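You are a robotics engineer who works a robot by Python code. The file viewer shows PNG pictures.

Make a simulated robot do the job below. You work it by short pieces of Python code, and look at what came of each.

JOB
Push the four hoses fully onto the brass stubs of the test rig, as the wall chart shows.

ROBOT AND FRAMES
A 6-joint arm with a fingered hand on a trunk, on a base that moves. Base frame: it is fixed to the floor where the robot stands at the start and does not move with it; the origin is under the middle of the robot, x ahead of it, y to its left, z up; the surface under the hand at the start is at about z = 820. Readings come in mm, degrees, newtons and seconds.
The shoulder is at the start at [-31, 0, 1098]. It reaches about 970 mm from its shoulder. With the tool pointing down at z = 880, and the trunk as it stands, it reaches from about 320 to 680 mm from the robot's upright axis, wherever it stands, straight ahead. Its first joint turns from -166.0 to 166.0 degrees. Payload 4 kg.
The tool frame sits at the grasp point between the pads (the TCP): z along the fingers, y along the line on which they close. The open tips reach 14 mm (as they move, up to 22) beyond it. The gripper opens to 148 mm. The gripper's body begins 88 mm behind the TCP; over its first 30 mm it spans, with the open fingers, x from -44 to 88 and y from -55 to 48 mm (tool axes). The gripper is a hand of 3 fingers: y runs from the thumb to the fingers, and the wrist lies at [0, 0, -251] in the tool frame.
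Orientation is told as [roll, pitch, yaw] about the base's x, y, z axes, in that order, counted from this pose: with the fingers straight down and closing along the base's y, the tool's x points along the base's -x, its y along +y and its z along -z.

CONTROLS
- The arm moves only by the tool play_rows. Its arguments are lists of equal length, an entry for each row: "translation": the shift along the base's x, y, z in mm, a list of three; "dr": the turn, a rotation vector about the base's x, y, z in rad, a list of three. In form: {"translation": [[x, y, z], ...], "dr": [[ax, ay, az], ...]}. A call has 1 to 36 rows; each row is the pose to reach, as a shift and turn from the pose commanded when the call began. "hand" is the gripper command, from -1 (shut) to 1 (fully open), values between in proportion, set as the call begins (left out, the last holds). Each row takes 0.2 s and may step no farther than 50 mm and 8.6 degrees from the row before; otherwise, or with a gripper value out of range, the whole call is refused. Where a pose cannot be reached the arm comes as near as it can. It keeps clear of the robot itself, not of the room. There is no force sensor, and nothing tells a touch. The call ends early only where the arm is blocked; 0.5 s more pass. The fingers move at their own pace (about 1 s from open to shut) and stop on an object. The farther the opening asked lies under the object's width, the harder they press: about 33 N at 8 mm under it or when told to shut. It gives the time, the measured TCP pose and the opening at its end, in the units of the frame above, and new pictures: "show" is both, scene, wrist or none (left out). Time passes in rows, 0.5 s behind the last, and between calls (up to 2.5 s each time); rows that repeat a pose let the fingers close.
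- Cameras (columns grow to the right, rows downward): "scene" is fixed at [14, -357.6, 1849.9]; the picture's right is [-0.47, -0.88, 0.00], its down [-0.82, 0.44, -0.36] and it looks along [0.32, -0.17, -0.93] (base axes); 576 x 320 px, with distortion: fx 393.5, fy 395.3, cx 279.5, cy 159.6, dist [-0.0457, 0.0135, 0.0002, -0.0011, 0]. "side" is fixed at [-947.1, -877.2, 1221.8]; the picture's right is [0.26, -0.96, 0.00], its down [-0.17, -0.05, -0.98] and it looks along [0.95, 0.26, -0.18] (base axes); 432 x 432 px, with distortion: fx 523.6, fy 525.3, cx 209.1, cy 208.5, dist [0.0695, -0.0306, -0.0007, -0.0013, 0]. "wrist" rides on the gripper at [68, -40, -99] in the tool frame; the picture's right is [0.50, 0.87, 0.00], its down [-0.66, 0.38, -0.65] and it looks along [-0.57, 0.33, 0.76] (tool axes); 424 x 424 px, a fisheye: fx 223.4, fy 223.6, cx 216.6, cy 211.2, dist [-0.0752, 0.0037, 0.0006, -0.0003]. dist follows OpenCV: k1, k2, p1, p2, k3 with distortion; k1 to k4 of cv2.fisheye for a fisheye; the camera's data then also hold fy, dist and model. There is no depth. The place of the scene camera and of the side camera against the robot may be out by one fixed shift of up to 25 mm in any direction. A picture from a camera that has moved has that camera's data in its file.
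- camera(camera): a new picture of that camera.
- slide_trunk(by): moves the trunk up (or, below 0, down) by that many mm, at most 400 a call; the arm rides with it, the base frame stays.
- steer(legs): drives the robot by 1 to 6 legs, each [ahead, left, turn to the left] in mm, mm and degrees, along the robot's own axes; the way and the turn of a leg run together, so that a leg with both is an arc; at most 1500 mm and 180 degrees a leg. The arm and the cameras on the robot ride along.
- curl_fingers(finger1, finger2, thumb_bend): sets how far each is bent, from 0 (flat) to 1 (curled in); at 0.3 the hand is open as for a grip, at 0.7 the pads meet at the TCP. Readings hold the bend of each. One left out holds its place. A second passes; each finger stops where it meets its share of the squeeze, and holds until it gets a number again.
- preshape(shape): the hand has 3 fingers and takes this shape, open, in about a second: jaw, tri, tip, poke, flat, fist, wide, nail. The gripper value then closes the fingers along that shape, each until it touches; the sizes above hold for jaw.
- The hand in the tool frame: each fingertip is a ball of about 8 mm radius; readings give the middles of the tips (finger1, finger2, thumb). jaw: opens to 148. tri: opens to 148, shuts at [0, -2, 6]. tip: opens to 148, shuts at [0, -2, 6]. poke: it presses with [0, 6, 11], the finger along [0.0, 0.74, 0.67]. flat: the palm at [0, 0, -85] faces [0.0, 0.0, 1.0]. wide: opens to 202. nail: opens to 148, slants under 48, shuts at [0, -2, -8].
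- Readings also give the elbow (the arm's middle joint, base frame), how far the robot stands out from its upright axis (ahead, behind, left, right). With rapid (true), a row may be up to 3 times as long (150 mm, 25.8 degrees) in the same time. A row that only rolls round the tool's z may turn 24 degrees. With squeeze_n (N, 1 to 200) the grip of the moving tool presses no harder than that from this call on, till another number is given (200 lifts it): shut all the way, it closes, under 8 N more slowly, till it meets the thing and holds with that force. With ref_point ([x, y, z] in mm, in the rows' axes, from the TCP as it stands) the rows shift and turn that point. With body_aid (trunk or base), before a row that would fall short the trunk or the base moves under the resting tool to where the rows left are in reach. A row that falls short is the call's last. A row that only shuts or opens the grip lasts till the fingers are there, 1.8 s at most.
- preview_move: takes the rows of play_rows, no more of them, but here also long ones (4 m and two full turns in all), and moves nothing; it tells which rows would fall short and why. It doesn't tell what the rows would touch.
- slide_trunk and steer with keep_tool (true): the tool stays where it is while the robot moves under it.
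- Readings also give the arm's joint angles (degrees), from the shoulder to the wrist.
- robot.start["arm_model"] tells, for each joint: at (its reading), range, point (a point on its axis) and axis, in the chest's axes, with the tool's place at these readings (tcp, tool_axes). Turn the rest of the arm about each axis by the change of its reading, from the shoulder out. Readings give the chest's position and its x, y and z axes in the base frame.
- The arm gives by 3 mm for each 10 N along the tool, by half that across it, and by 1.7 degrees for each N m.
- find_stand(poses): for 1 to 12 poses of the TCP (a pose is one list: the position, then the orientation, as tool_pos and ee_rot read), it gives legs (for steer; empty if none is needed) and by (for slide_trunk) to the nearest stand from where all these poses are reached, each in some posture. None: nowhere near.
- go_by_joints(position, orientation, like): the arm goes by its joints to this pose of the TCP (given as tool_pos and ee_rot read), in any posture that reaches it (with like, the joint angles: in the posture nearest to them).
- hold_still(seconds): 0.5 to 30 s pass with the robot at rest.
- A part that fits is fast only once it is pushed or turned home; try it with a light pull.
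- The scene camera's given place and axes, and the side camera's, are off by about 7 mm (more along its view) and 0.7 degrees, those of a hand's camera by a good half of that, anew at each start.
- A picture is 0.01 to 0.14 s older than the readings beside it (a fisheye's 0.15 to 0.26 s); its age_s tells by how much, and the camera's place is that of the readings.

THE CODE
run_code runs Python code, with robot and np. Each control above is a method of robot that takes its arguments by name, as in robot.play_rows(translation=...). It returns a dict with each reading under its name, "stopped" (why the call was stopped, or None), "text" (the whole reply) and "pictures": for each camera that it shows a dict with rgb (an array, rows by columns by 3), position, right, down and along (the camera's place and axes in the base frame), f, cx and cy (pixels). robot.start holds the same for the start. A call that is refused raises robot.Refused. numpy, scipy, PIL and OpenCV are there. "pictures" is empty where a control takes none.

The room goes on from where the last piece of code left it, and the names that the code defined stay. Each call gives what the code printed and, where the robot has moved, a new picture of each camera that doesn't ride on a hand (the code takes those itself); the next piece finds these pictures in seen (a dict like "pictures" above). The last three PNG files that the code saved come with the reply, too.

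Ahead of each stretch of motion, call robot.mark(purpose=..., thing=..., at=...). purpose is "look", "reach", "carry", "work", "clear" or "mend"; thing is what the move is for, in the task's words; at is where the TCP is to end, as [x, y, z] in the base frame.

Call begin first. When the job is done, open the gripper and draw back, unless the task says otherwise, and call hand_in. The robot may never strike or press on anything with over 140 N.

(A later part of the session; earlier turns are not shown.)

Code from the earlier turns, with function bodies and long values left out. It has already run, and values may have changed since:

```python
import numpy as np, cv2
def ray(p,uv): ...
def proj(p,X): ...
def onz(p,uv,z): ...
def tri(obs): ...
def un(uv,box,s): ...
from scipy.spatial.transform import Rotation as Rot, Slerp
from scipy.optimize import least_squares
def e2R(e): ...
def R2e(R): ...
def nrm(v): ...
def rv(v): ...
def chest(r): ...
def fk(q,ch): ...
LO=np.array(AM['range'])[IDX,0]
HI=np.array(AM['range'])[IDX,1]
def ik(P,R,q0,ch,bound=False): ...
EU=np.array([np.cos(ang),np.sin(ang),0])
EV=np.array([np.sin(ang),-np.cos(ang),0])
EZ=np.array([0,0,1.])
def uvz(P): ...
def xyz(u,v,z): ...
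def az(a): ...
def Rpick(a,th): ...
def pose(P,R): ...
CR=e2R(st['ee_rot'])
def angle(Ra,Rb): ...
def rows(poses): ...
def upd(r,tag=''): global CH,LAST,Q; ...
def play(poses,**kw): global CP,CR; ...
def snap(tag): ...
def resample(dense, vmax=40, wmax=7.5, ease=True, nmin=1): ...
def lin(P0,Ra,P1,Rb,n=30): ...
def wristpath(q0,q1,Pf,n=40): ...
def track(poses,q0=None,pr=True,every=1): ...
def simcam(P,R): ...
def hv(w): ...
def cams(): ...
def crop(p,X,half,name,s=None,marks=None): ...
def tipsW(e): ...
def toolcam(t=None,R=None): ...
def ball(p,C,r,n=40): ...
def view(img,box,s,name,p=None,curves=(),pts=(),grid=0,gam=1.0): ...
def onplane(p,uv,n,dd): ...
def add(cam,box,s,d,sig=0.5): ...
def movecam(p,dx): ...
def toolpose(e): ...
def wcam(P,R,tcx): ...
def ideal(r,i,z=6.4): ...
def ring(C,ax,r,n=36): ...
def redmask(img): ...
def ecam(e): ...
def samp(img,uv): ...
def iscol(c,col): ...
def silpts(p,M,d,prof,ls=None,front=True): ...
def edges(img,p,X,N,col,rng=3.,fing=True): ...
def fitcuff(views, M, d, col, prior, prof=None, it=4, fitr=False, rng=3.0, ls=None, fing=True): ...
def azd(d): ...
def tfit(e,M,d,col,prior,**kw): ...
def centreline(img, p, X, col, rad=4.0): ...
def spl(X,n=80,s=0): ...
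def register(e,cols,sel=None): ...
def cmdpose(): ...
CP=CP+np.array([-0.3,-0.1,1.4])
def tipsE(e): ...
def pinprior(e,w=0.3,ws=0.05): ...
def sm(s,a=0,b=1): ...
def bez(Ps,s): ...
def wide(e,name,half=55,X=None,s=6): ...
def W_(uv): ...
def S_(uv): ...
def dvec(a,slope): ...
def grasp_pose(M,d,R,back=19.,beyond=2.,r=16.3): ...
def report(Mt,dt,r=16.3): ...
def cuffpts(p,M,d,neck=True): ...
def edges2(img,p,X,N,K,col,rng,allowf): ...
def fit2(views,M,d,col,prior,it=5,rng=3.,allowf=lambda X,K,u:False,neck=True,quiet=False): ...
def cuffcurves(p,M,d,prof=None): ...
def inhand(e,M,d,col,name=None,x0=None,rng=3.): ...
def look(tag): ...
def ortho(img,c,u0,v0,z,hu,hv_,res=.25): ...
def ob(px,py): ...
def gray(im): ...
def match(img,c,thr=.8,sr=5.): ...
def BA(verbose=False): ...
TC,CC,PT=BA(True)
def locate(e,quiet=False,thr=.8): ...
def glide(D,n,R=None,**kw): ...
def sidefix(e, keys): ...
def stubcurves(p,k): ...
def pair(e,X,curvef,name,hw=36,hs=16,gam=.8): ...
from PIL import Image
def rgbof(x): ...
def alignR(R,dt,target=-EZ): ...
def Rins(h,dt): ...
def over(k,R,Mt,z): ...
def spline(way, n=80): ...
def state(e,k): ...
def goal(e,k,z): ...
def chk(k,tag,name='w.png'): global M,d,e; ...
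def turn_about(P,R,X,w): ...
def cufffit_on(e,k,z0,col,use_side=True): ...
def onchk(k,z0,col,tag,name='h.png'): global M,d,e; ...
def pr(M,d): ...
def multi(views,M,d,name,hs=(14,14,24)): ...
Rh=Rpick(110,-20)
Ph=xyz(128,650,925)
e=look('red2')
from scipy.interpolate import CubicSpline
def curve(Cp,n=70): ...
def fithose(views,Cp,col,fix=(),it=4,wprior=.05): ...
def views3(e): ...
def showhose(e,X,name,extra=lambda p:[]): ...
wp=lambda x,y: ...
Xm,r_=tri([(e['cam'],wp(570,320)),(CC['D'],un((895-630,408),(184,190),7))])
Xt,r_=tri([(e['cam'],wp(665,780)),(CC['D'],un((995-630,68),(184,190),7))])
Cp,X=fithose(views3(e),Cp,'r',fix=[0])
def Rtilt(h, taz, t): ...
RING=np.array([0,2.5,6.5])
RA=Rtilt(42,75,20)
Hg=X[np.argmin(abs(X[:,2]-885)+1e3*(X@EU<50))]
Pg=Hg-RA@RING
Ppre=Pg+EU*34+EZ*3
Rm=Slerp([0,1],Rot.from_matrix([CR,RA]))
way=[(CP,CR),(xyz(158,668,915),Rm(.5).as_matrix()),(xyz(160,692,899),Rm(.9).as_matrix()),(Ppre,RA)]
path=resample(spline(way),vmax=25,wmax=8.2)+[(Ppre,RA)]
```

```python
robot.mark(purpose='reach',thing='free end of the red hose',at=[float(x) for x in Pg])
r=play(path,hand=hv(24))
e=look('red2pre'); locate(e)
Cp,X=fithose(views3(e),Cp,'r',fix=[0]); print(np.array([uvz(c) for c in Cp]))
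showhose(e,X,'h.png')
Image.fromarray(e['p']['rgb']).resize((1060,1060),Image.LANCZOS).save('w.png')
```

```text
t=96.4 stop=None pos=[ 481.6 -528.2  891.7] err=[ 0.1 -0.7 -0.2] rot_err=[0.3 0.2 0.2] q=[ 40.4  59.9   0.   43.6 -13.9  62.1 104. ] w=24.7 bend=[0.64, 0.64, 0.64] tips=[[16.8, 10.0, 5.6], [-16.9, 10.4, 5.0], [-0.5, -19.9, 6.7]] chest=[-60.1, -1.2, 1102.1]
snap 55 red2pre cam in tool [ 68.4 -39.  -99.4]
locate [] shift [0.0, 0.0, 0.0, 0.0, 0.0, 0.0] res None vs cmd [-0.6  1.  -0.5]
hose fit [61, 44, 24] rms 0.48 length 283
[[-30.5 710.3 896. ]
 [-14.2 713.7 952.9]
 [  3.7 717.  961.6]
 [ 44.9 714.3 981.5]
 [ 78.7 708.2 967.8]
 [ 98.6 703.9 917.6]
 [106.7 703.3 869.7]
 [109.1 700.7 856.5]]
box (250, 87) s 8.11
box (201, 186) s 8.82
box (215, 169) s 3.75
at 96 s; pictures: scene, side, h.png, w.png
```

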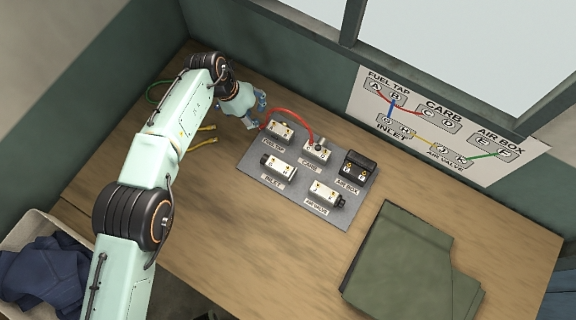

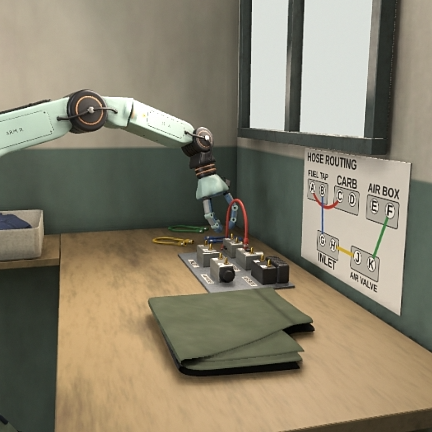

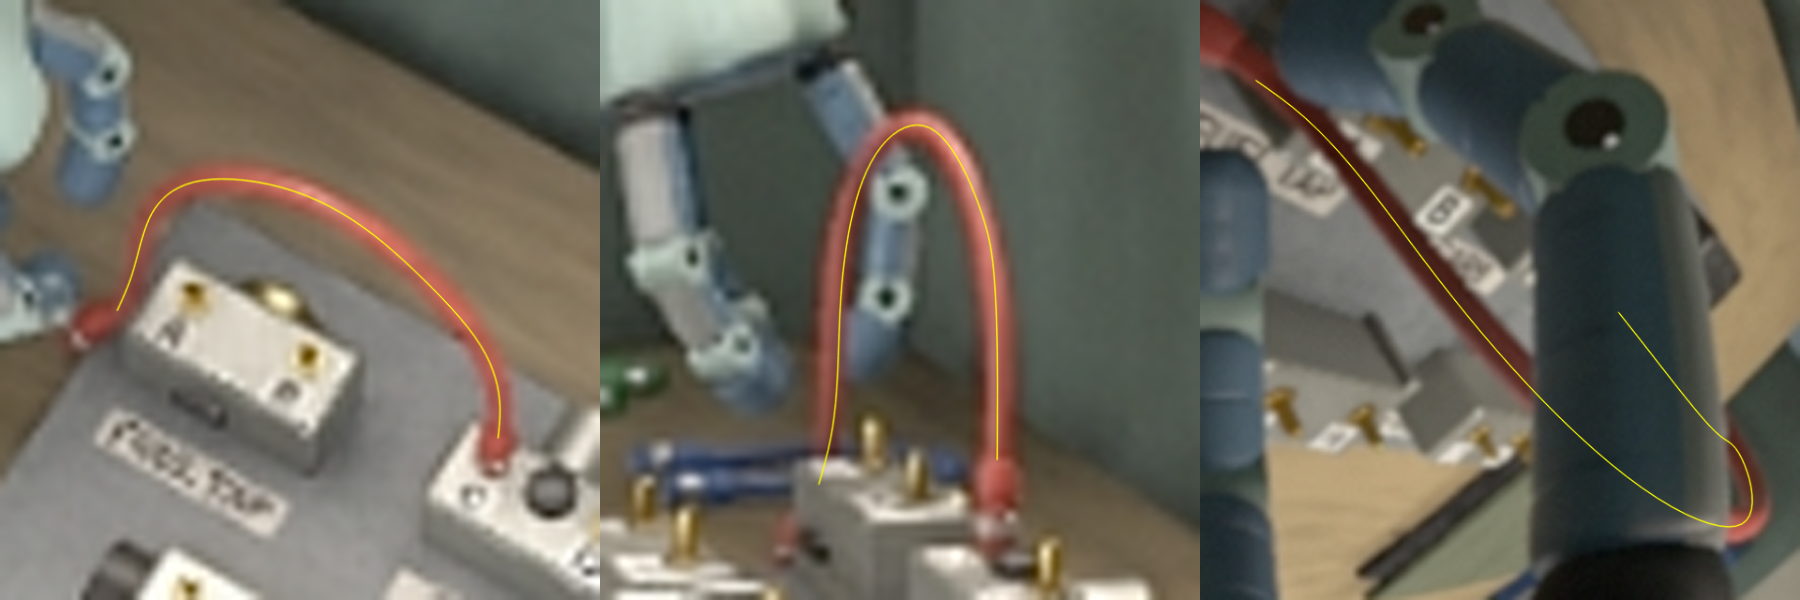

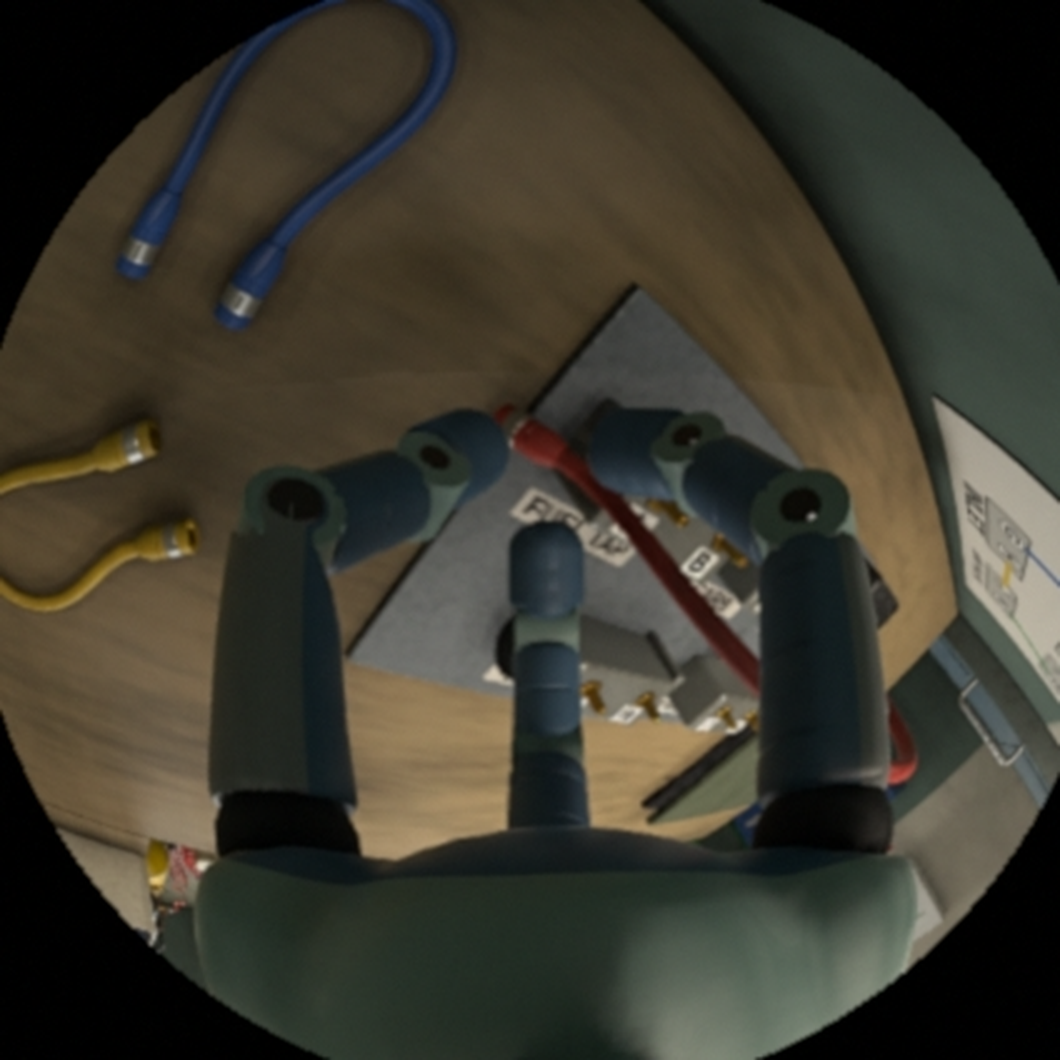

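```python
Pg=xyz(103,702,885)-RA@RING
print([uvz(Pg+RA@t) for t in e['tips']])
r=play([(CP+(Pg-CP)*s,RA) for s in (.25,.65,.92,1)])
r=play([(CP,CR)]*2,hand=-1,squeeze_n=14)
e=look('red2grip'); locate(e)
Image.fromarray(e['p']['rgb']).resize((1060,1060),Image.LANCZOS).save('w.png')
wide(e,'s.png',half=40,X=xyz(90,700,890),s=8)
```

```text
[array([ 99.7, 719.1, 891.1]), array([ 92.3, 686.7, 885.5]), array([124. , 698.1, 878.3])]
t=97.7 stop=None pos=[ 453.7 -543.5  890.3] err=[ 0.5  0.7 -0.1] rot_err=[0.3 0.2 0.2] q=[ 42.9  57.4   0.   49.4 -13.7  58.3 102.1] w=24.7 bend=[0.64, 0.64, 0.64] tips=[[16.8, 10.0, 5.6], [-16.9, 10.4, 5.0], [-0.5, -19.9, 6.7]] chest=[-60.2, -1.2, 1102.1]
t=99.3 stop=None pos=[ 453.7 -544.4  891. ] err=[ 0.5 -0.2  0.6] rot_err=[0.3 0.2 0.2] q=[ 42.9  57.4   0.   49.2 -13.7  58.4 102.1] w=0.2 bend=[0.68, 0.68, 0.7] tips=[[7.9, 4.7, 8.1], [-10.6, 4.2, 8.1], [0.6, -5.4, 6.4]] chest=[-60.3, -1.0, 1102.1]
snap 56 red2grip cam in tool [ 68.7 -38.3 -99.5]
locate ['l3'] shift [-0.46, 1.28, 0.27, 0.01, 0.01, -0.03] res 0.07 vs cmd [ 0.3 -0.4  1.3]
S box (229, 83) s 8
D box (187, 190) s 8
at 99 s; pictures: scene, side, w.png, s.png
```

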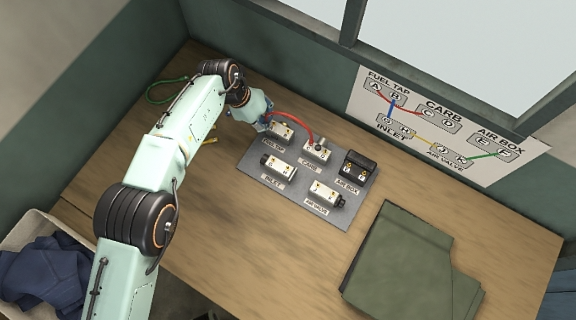

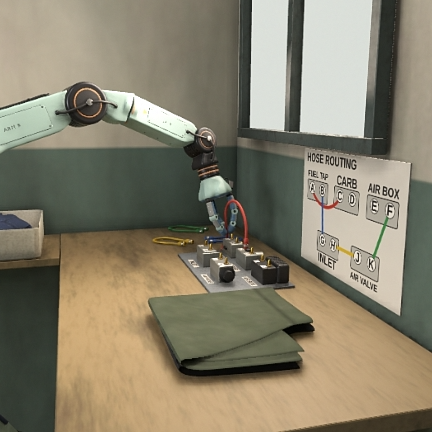

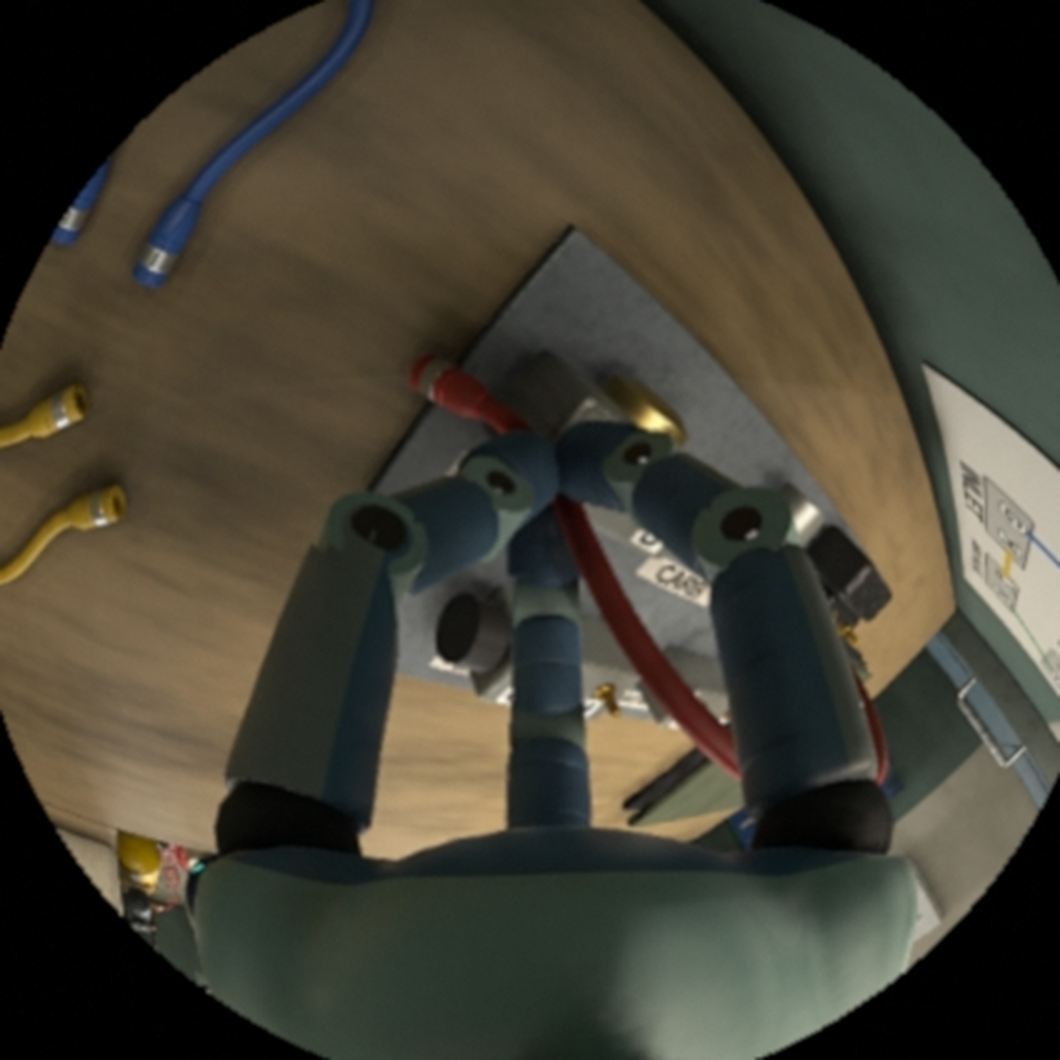

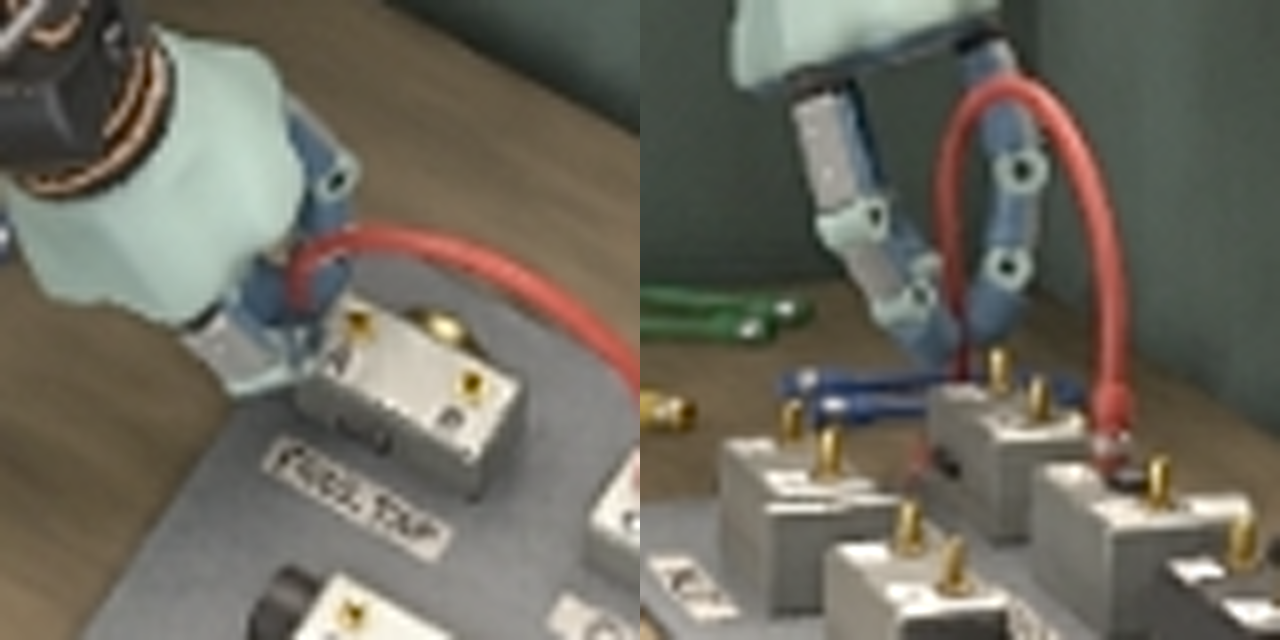

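```python
ims=[]
for h,taz,t in ((42,75,20),(60,100,15),(80,110,16),(150,100,16)):
    R=Rtilt(h,taz,t); P=PT['A']+[0,0,8+63]-R@RING; cam=wcam(P,R,TC)
    Mx=PT['A']+[0,0,8]
    cv=cuffcurves(cam,Mx,-EZ)+sum([stubcurves(cam,k) for k in 'ABCDGHJ'],[])
    ims.append(view(e['p']['rgb'],(110,80,310,280),3,None,cam,cv,pts=[PT[k] for k in PT if k[0] in 'tl']))
    track([(P,R),(P-[0,0,60],R)])
Image.fromarray(np.vstack([np.hstack(ims[:2]),np.hstack(ims[2:])])).save('w.png')
```

```text
0 tcp [ 87.9 708.3 958.1] z [-2.5  2.4 -9.4] q [ 45.2  53.9   0.   45.4 -12.2  64.9  97.9] e 0.0 wrist [ 149.7  648.8 1193.7] elb [  72.7  314.5 1249.7]
1 tcp [ 87.9 708.3 898.1] z [-2.5  2.4 -9.4] q [ 44.7  57.4   0.   48.5 -13.2  58.7 100.2] e 0.0 wrist [ 149.7  648.8 1133.7] elb [  75.7  322.6 1228.4]
0 tcp [ 86.7 707.5 958.5] z [-0.9  2.4 -9.7] q [48.6 51.2  0.  50.5 -1.6 59.8 73.1] e 0.0 wrist [ 110.1  647.  1200.7] elb [  54.7  310.4 1268. ]
1 tcp [ 86.7 707.5 898.5] z [-0.9  2.4 -9.7] q [48.  54.7  0.  53.5 -1.9 53.2 74.1] e 0.0 wrist [ 110.1  647.  1140.7] elb [  57.5  320.1 1246.6]
0 tcp [ 85.9 706.7 958.4] z [-0.5  2.7 -9.6] q [49.4 49.   0.  55.1  1.  55.2 51.4] e 0.0 wrist [  99.2  638.9 1199.4] elb [  50.8  304.4 1280.8]
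1 tcp [ 85.9 706.7 898.4] z [-0.5  2.7 -9.6] q [48.8 52.8  0.  57.8  0.8 48.7 52. ] e 0.0 wrist [  99.2  638.9 1139.4] elb [  53.5  315.5 1258.6]
0 tcp [ 83.3 706.4 958.5] z [-1.   2.6 -9.6] q [ 48.6  50.    0.   53.   -2.2  57.6 -16.6] e 0.0 wrist [ 108.2  642.  1199.5] elb [  54.5  306.8 1274.8]
1 tcp [ 83.3 706.4 898.5] z [-1.   2.6 -9.6] q [ 48.   53.7   0.   55.8  -2.7  51.1 -15.5] e 0.0 wrist [ 108.2  642.  1139.5] elb [  57.3  317.3 1252.9]
at 99 s; pictures: w.png
```

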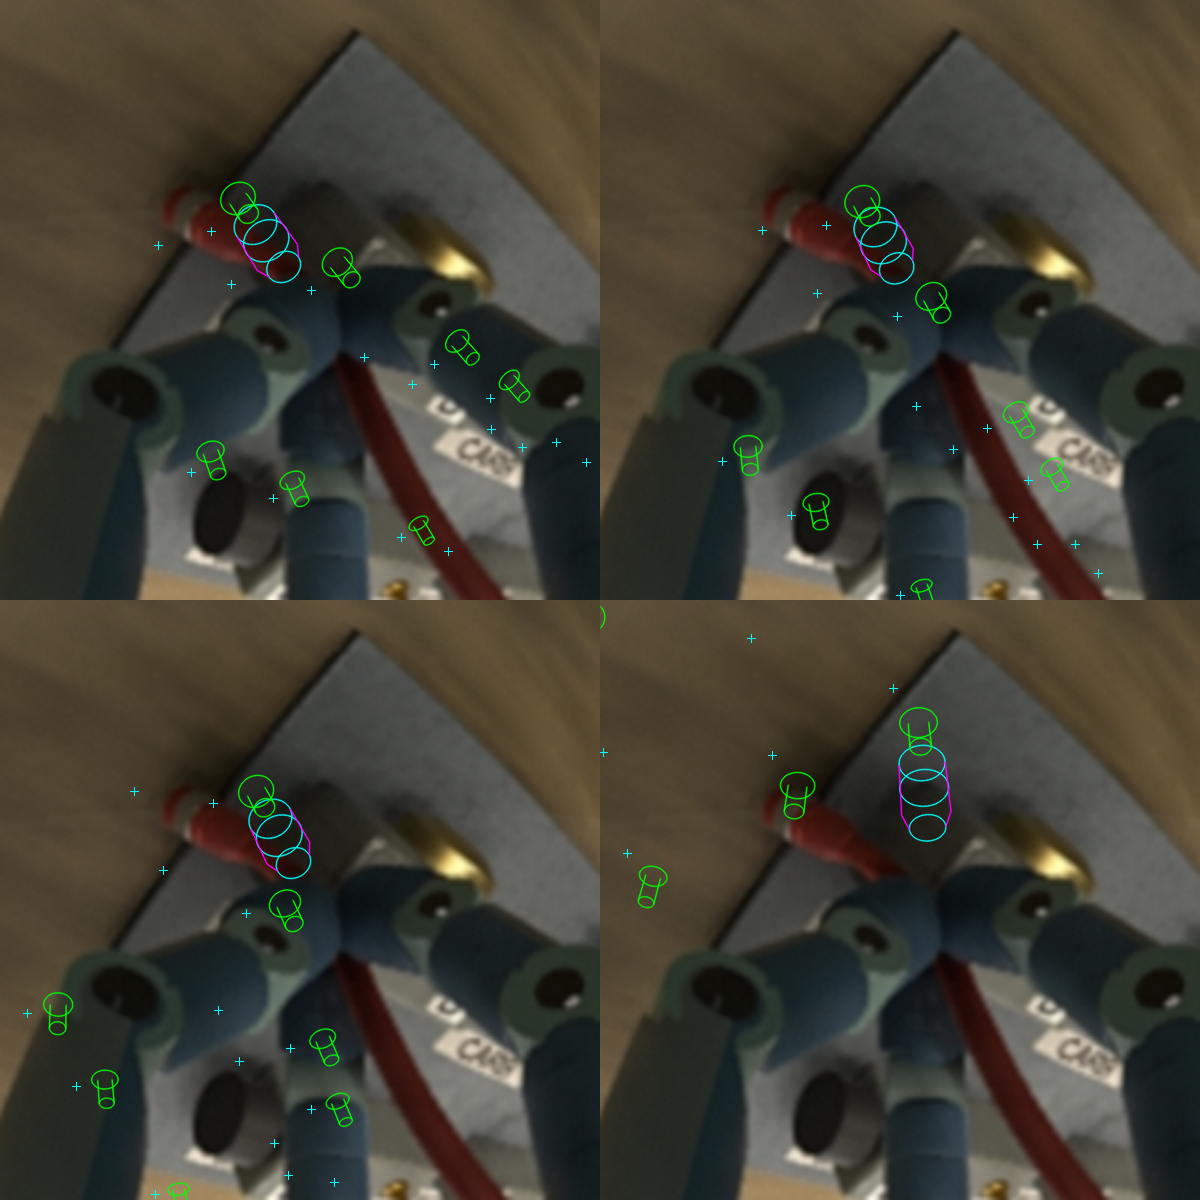

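```python
Pt=PT['A']+[0,0,13+63]-RA@RING
robot.mark(purpose='carry',thing='free end of the red hose to stub A',at=[float(x) for x in Pt])
way=[(CP,CR),(CP+EU*7+EZ*25,CR),(CP+EU*3+EZ*62+EV*3,CR),(Pt+EU*6+EZ*1,CR),(Pt,CR)]
path=resample(spline(way),vmax=20)+[(Pt,CR)]*2
r=play(path)
e=look('red2hover'); locate(e)
Image.fromarray(e['p']['rgb']).resize((1060,1060),Image.LANCZOS).save('w.png')
wide(e,'s.png',half=40,X=xyz(84,705,920),s=8)
```

```text
t=101.3 stop=None pos=[ 441.5 -559.7  963.4] err=[0.4 1.4 0.3] rot_err=[0.3 0.2 0.2] q=[ 45.3  54.3   0.   43.9 -12.   66.1  97.4] w=0.2 bend=[0.69, 0.68, 0.7] tips=[[7.9, 4.7, 8.1], [-10.6, 4.2, 8.1], [0.6, -5.4, 6.4]] chest=[-60.1, -1.2, 1102.1]
snap 57 red2hover cam in tool [ 69.6 -37.4 -97.7]
locate ['tA'] shift [-1.41, 0.93, 0.48, 0.01, 0.02, 0.0] res 0.08 vs cmd [-0.5 -0.9  0.2]
S box (232, 77) s 8
D box (190, 180) s 8
at 101 s; pictures: scene, side, w.png, s.png
```

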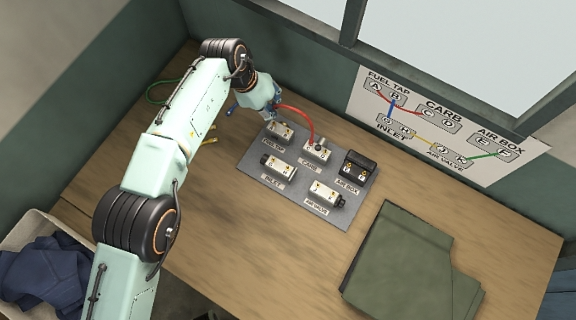

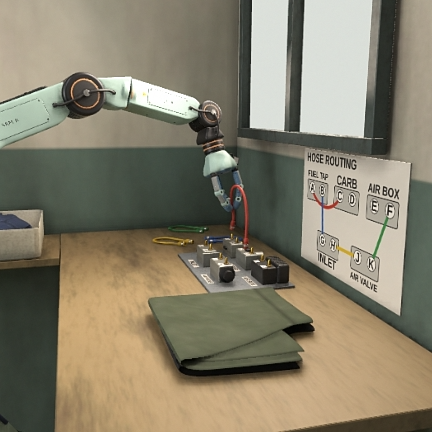

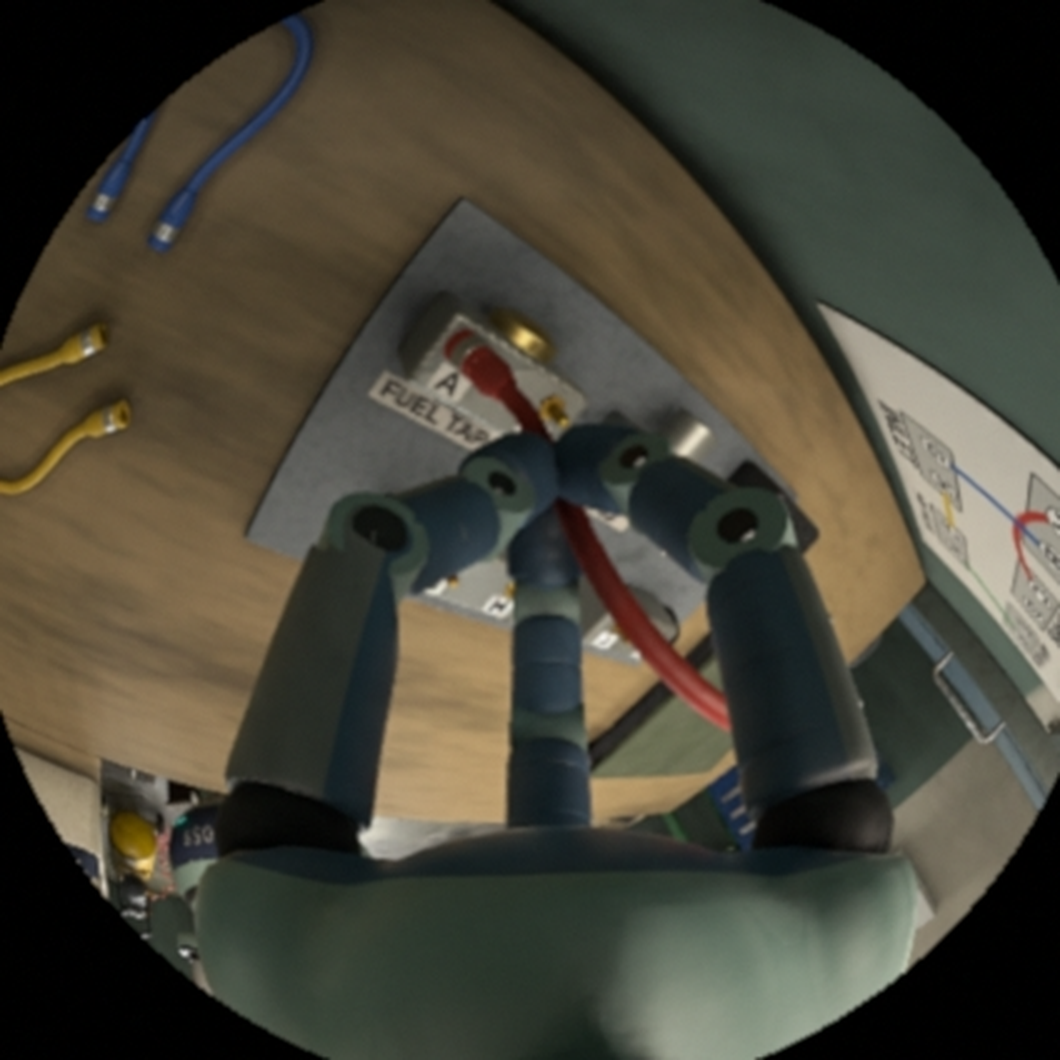

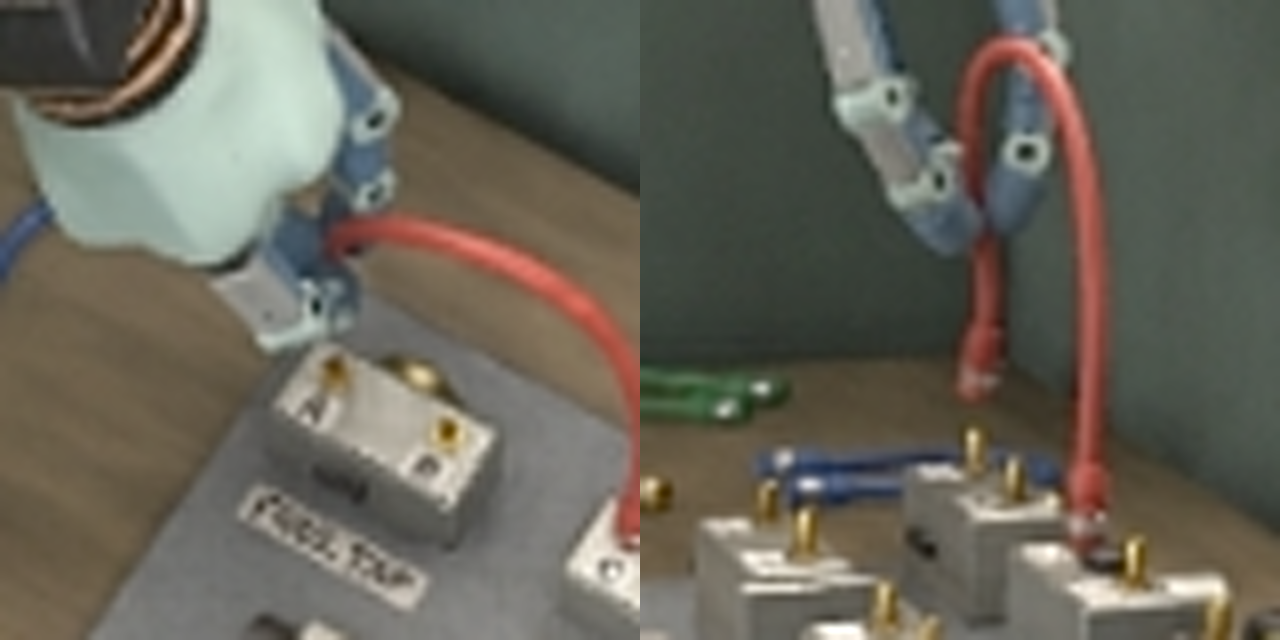

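```python
Xm,r1=tri([(e['cam'],wp(462,345)),(CC['D'],un((975-640,395),(190,180),8))]); Xn,r2=tri([(e['cam'],wp(502,388)),(CC['D'],un((986-640,325),(190,180),8))])
print(uvz(Xm),r1,uvz(Xn),r2)
def fitfree(e,M,d,col,k,name='w.png',rng=2.):
    M,d,E=fit2([(e['p']['rgb'],e['cam']),(e['D']['rgb'],CC['D'])],M,d,col,lambda M,d:[0.],rng=rng,neck=False)
    print('mouth-stub',np.round(uvz(M)-uvz(PT[k]),1),'z %.1f'%M[2],'lean of top (u,v) deg',np.round(-np.degrees(np.arcsin([d@EU,d@EV])),1))
    ims=[]
    for (img,p),h,Ev in zip([(e['p']['rgb'],e['cam']),(e['D']['rgb'],CC['D'])],(24,15),E):
        u=proj(p,M-6*d); box=(int(u[0])-h,int(u[1])-h,int(u[0])+h,int(u[1])+h); s=600//(2*h)
        a=view(img,box,s,None,p,cuffcurves(p,M,d)+stubcurves(p,k),gam=.7)
        for j,q,n in Ev: cv2.circle(a,tuple(int(x) for x in np.round((q-box[:2]+.5)*s-.5)),2,(255,255,0),-1)
        ims.append(cv2.resize(np.vstack([a,view(img,box,s,None,gam=.7)]),(600,1200)))
    Image.fromarray(np.hstack(ims)).save(name)
    return M,d
M,d=fitfree(e,Xm,nrm(Xm-Xn),'r','A')
```

```text
[ 98.8 715.5 891. ] [array([-0.4,  0.3]), array([0.1, 0. ])] [ 90.7 715.9 917.5] [array([ 0.2, -0.1]), array([-0.1, -0. ])]
fit2: [{'sil': 23, 'neck': 0, 'mouth': 14, 'b1': 9, 'b2': 15}, {'sil': 26, 'neck': 0, 'mouth': 0, 'b1': 0, 'b2': 15}] rms 0.25
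mouth-stub [16.9  6.1 13.3] z 895.1 lean of top (u,v) deg [-23.7  -1.4]
at 101 s; pictures: w.png
```

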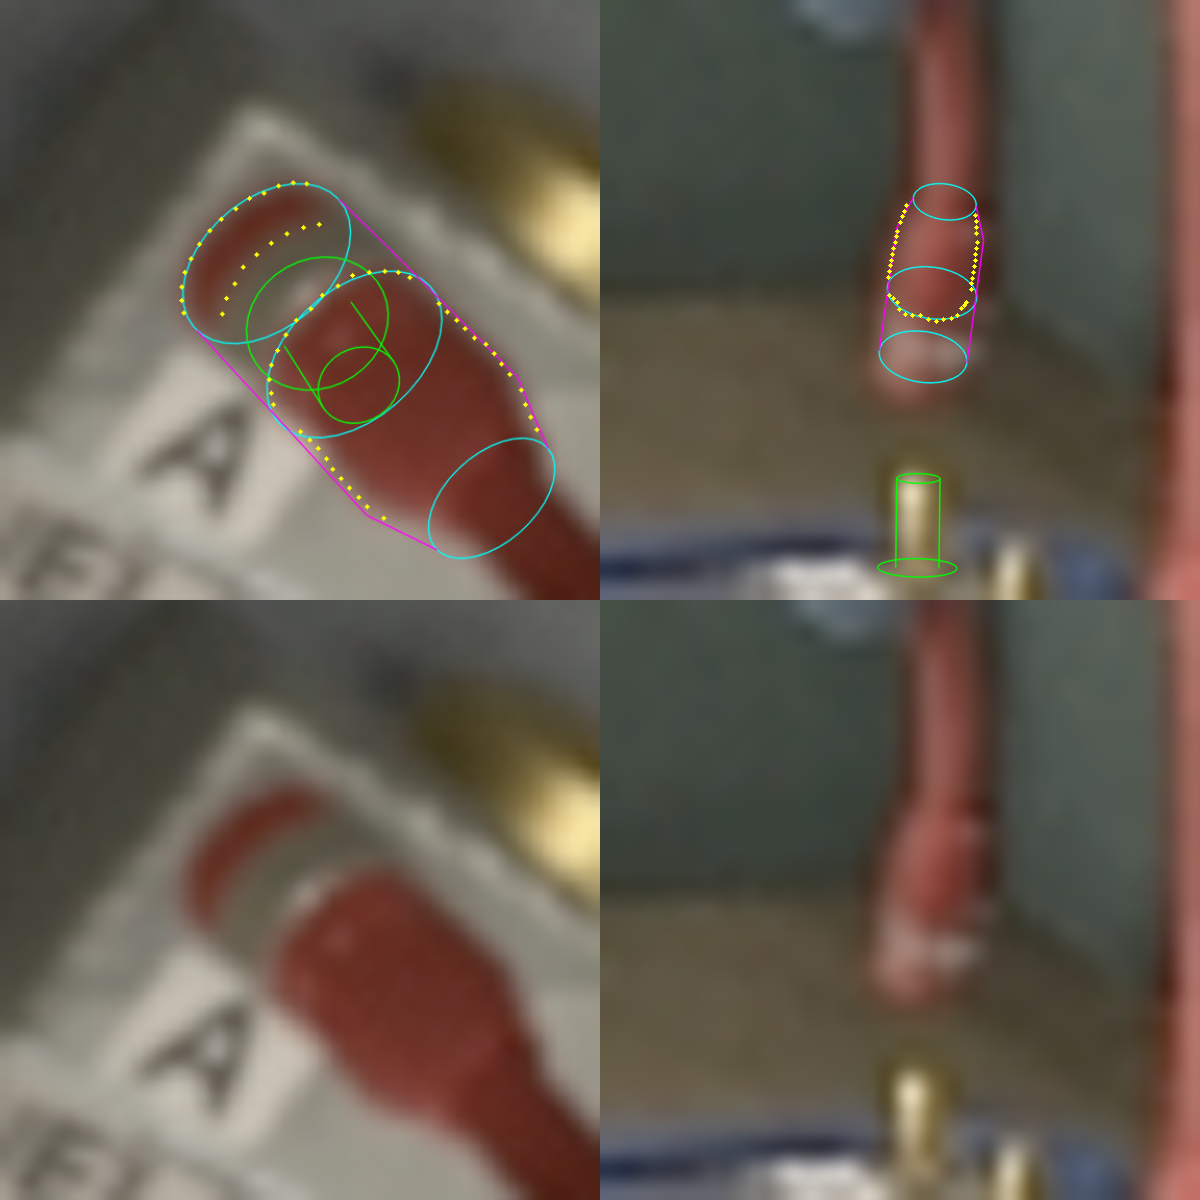

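```python
M=xyz(99.5,715.7,892.5); d=nrm(xyz(.36,.01,-.93))
Mt=e['R'].T@(M-e['P']); dt=e['R'].T@d; print(Mt,dt)
for yaw in (0,20,35,50):
    R=alignR(rv(EZ*np.radians(yaw))@CR,dt); P=over('A',R,Mt,891); print(yaw,'turn %.0f'%angle(R,CR)); track([(P,R)])
```

```text
[ -2.3 -30.5  65.6] [-0.1 -0.6  0.8]
0 turn 21
0 tcp [ 98.2 702.8 961.5] z [-5.7  2.2 -7.9] q [ 37.7  64.2   0.   28.7 -32.7  81.7 103.2] e 0.0 wrist [ 241.1  646.8 1159.8] elb [ 115.5  323.3 1181.7]
20 turn 29
0 tcp [ 94.8 698.3 961.5] z [-4.6  4.  -7.9] q [ 38.6  48.3   0.   61.1 -36.9  55.3  96.9] e 0.0 wrist [ 209.9  596.9 1159.8] elb [ 105.7  287.2 1278.8]
35 turn 41
0 tcp [ 91.3 695.9 961.5] z [-3.4  5.1 -7.9] q [ 40.6  42.    0.   74.2 -38.9  39.8  87.8] e 0.0 wrist [ 176.2  568.1 1159.8] elb [  91.9  268.6 1314.8]
50 turn 54
0 tcp [ 87.3 694.5 961.5] z [-2.   5.8 -7.9] q [ 43.8  37.9   0.   82.9 -36.4  25.7  72.8] e 0.0 wrist [ 136.3  549.1 1159.8] elb [  75.2  256.6 1337.5]
at 101 s; pictures: none, as the robot has not moved
```

```python
R1=alignR(rv(EZ*np.radians(15))@CR,dt); P1=over('A',R1,Mt,892)
M0=CP+CR@Mt; M1=P1+R1@Mt; sl=Slerp([0,1],Rot.from_matrix([CR,R1]))
path=[]
for s in (.1,.33,.62,.87,1,1,1):
    R=sl(s).as_matrix(); path.append((M0+(M1-M0)*s-R@Mt,R))
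r=play(path)
e=look('red2hover2'); locate(e)
M,d=fitfree(e,e['P']+e['R']@Mt,e['R']@dt,'r','A',rng=3)
wide(e,'s.png',half=40,X=xyz(84,705,920),s=8)
Image.fromarray(e['p']['rgb']).resize((1060,1060),Image.LANCZOS).save('h.png')
```

```text
t=102.8 stop=None pos=[ 443.7 -550.2  963.8] err=[ 0.5 -0.9  1.3] rot_err=[-0.  -0.2  0. ] q=[ 38.3  51.3   0.   54.9 -35.5  61.   98.8] w=0.2 bend=[0.69, 0.68, 0.7] tips=[[7.4, 5.2, 8.4], [-9.7, 4.2, 6.8], [-0.2, -4.1, 6.9]] chest=[-60.3, -1.3, 1102.0]
snap 58 red2hover2 cam in tool [ 67.9 -40.4 -97.7]
locate ['tA', 'l1', 'l2', 'l3'] shift [-0.31, 0.58, 0.23, -0.06, 0.01, 0.05] res 1.77 vs cmd [-0.   0.6  0.2]
fit2: [{'sil': 26, 'neck': 0, 'mouth': 15, 'b1': 8, 'b2': 15}, {'sil': 26, 'neck': 0, 'mouth': 0, 'b1': 0, 'b2': 15}] rms 0.19
mouth-stub [ 6.3  4.3 13.6] z 895.3 lean of top (u,v) deg [-9.  -4.5]
S box (232, 77) s 8
D box (190, 180) s 8
at 103 s; pictures: scene, side, w.png, s.png, h.png
```

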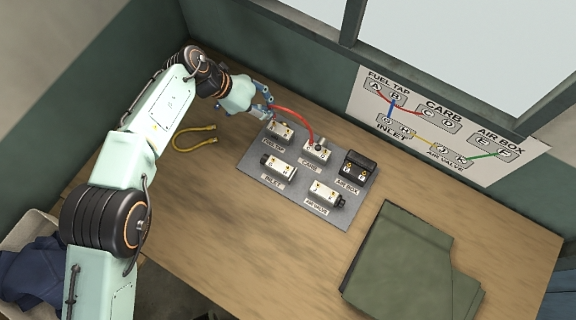

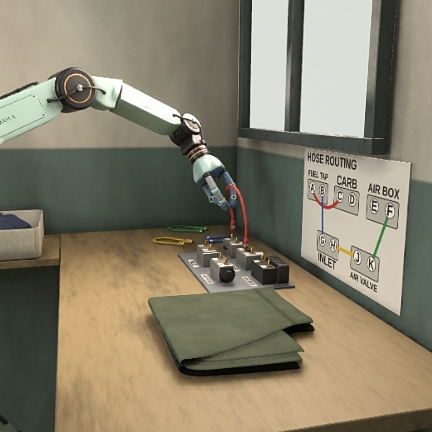

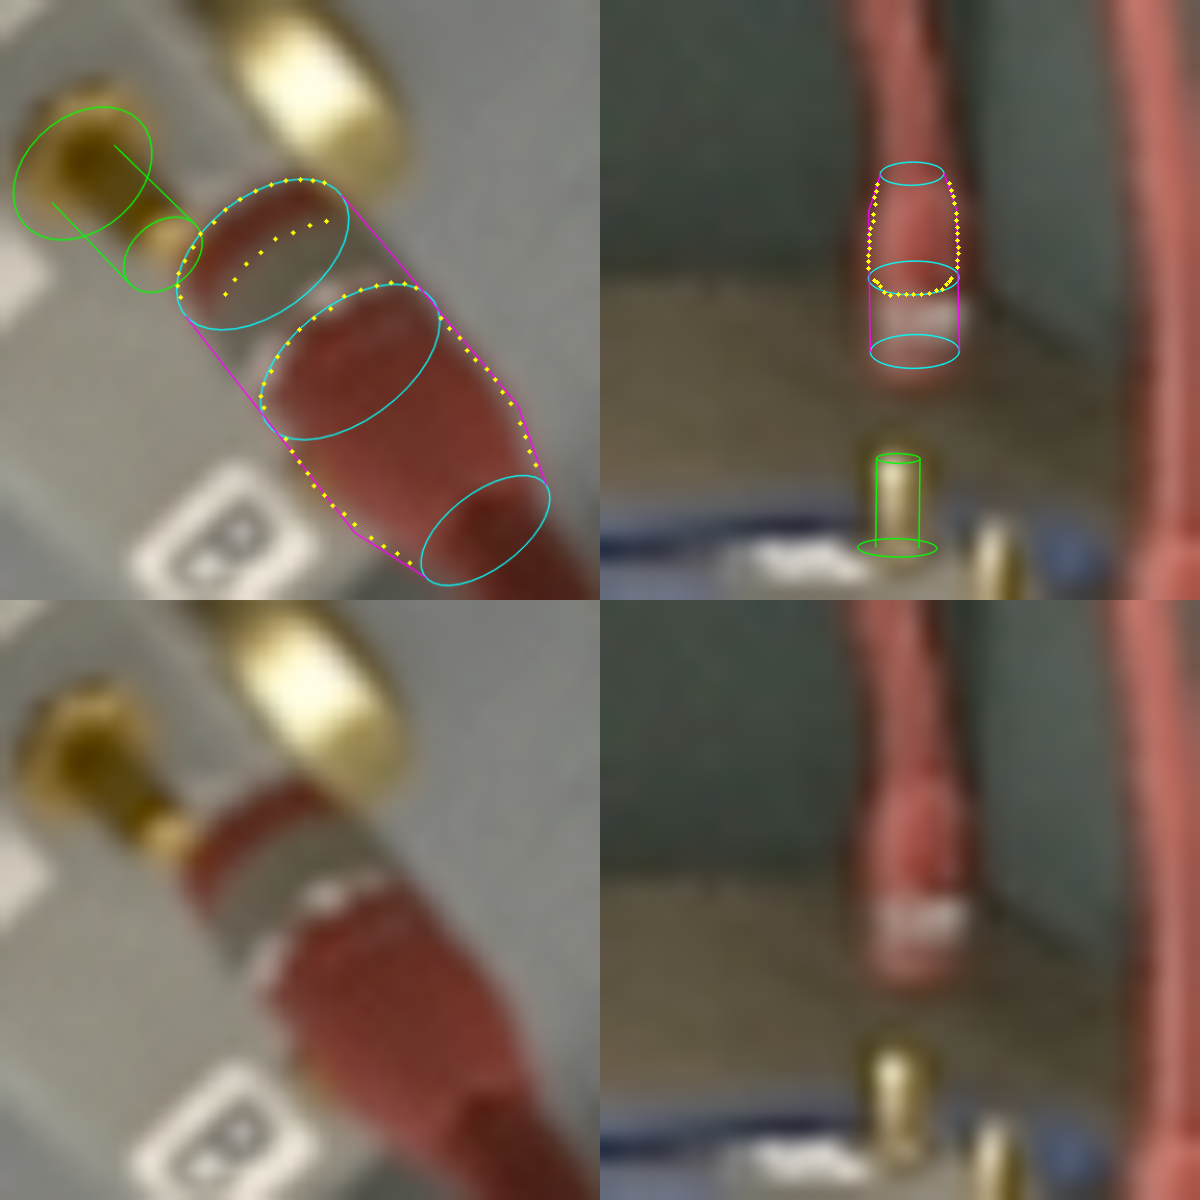

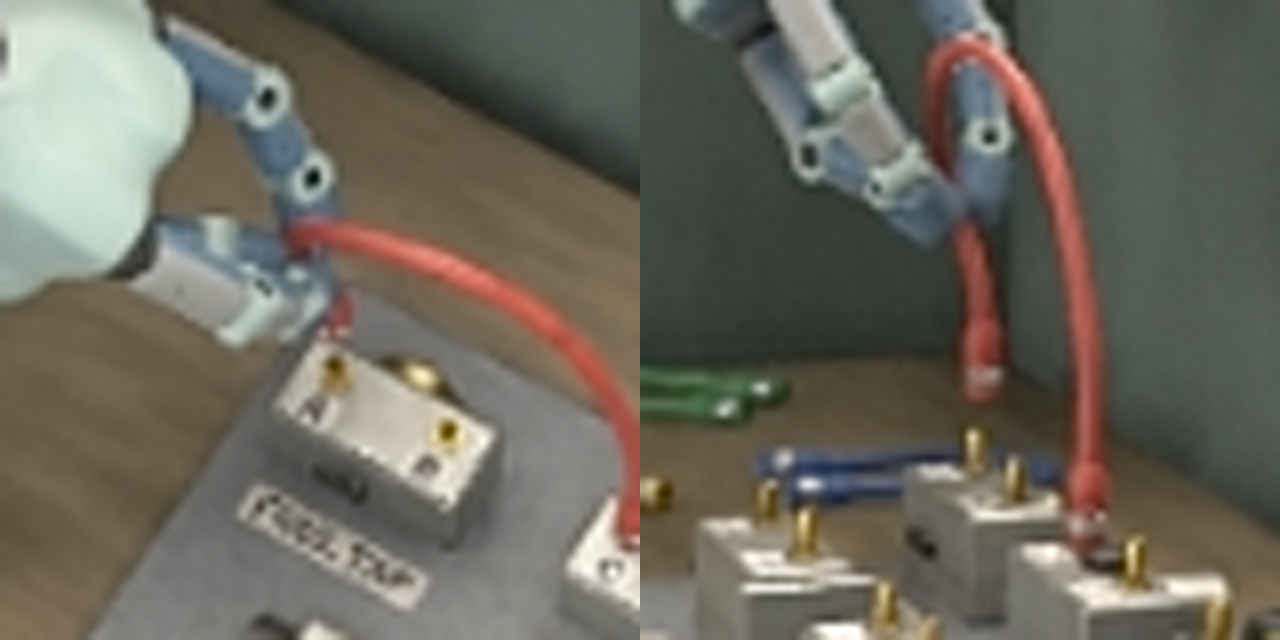

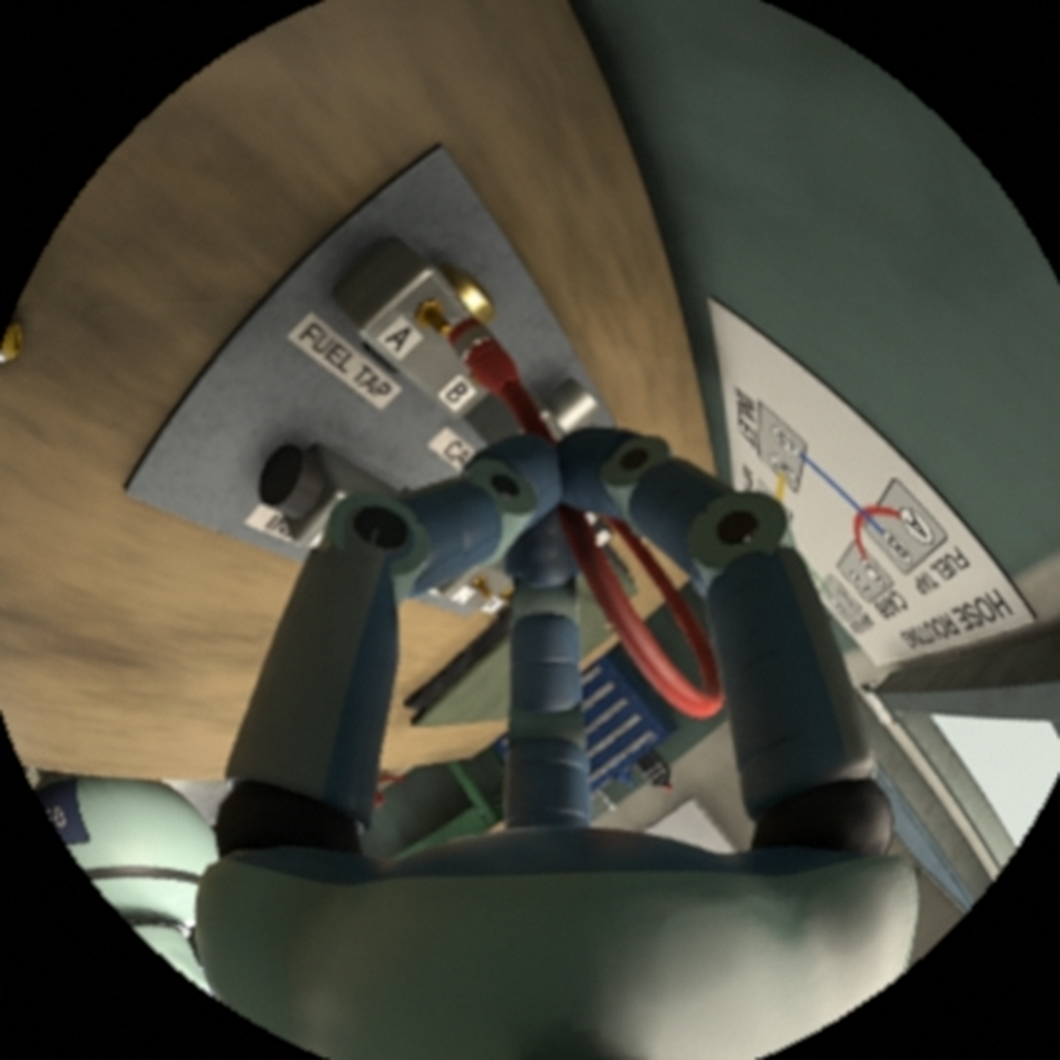

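```python
for k,v in e['mm'].items(): print(k,np.round(v[0]-proj(e['cam'],PT[k]),2),np.round(v[1],2))
box=(140,100,210,170)
Image.fromarray(view(e['p']['rgb'],box,14,None,e['cam'],stubcurves(e['cam'],'A'),pts=[PT['tA'],PT['l1'],PT['tB']],gam=.7)).save('w.png')
```

```text
tA [ 0.7 -1.8] 0.91
l1 [-0.   0.3] 0.88
l2 [-0.1  0.3] 0.95
l3 [-0.6 -0.1] 0.89
at 103 s; pictures: w.png
```

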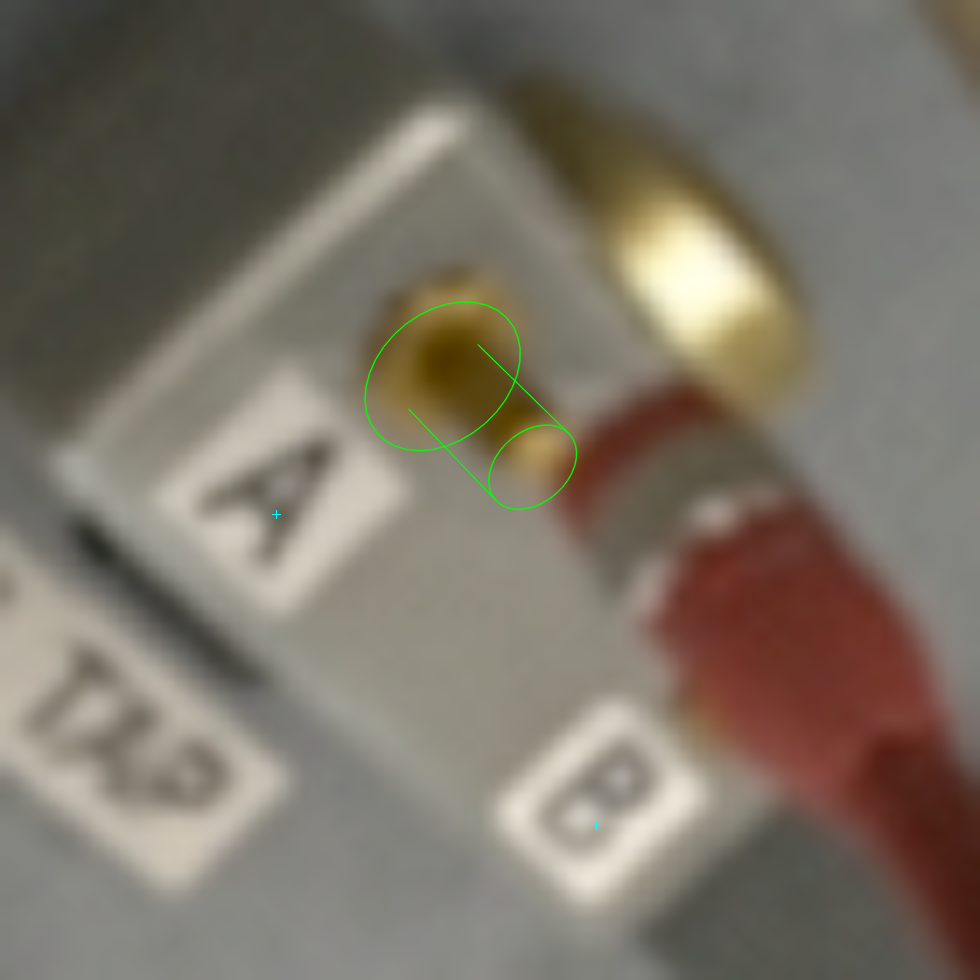

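```python
print({k:uvz(v).round(1).tolist() for k,v in PT.items() if k[0] in 'tl'})
```

```text
{'l1': [79.9, 671.0, 826.0], 'l2': [43.7, 671.0, 826.0], 'l3': [-35.7, 671.0, 826.1], 'l4': [-72.8, 671.1, 826.1], 'l5': [-149.8, 670.9, 826.0], 'l6': [-188.2, 670.9, 826.0], 'tA': [83.7, 696.5, 867.6], 'tB': [39.9, 696.3, 867.6], 'tC': [-31.0, 696.6, 867.6], 'tD': [-74.8, 696.8, 867.6], 'tE': [-145.5, 696.3, 867.6], 'tF': [-189.0, 696.3, 867.6], 'tG': [30.9, 607.5, 867.6], 'tH': [-12.6, 607.5, 867.6], 'tJ': [-102.9, 607.4, 867.6], 'tK': [-146.4, 607.3, 867.6]}
at 103 s; pictures: none, as the robot has not moved
```

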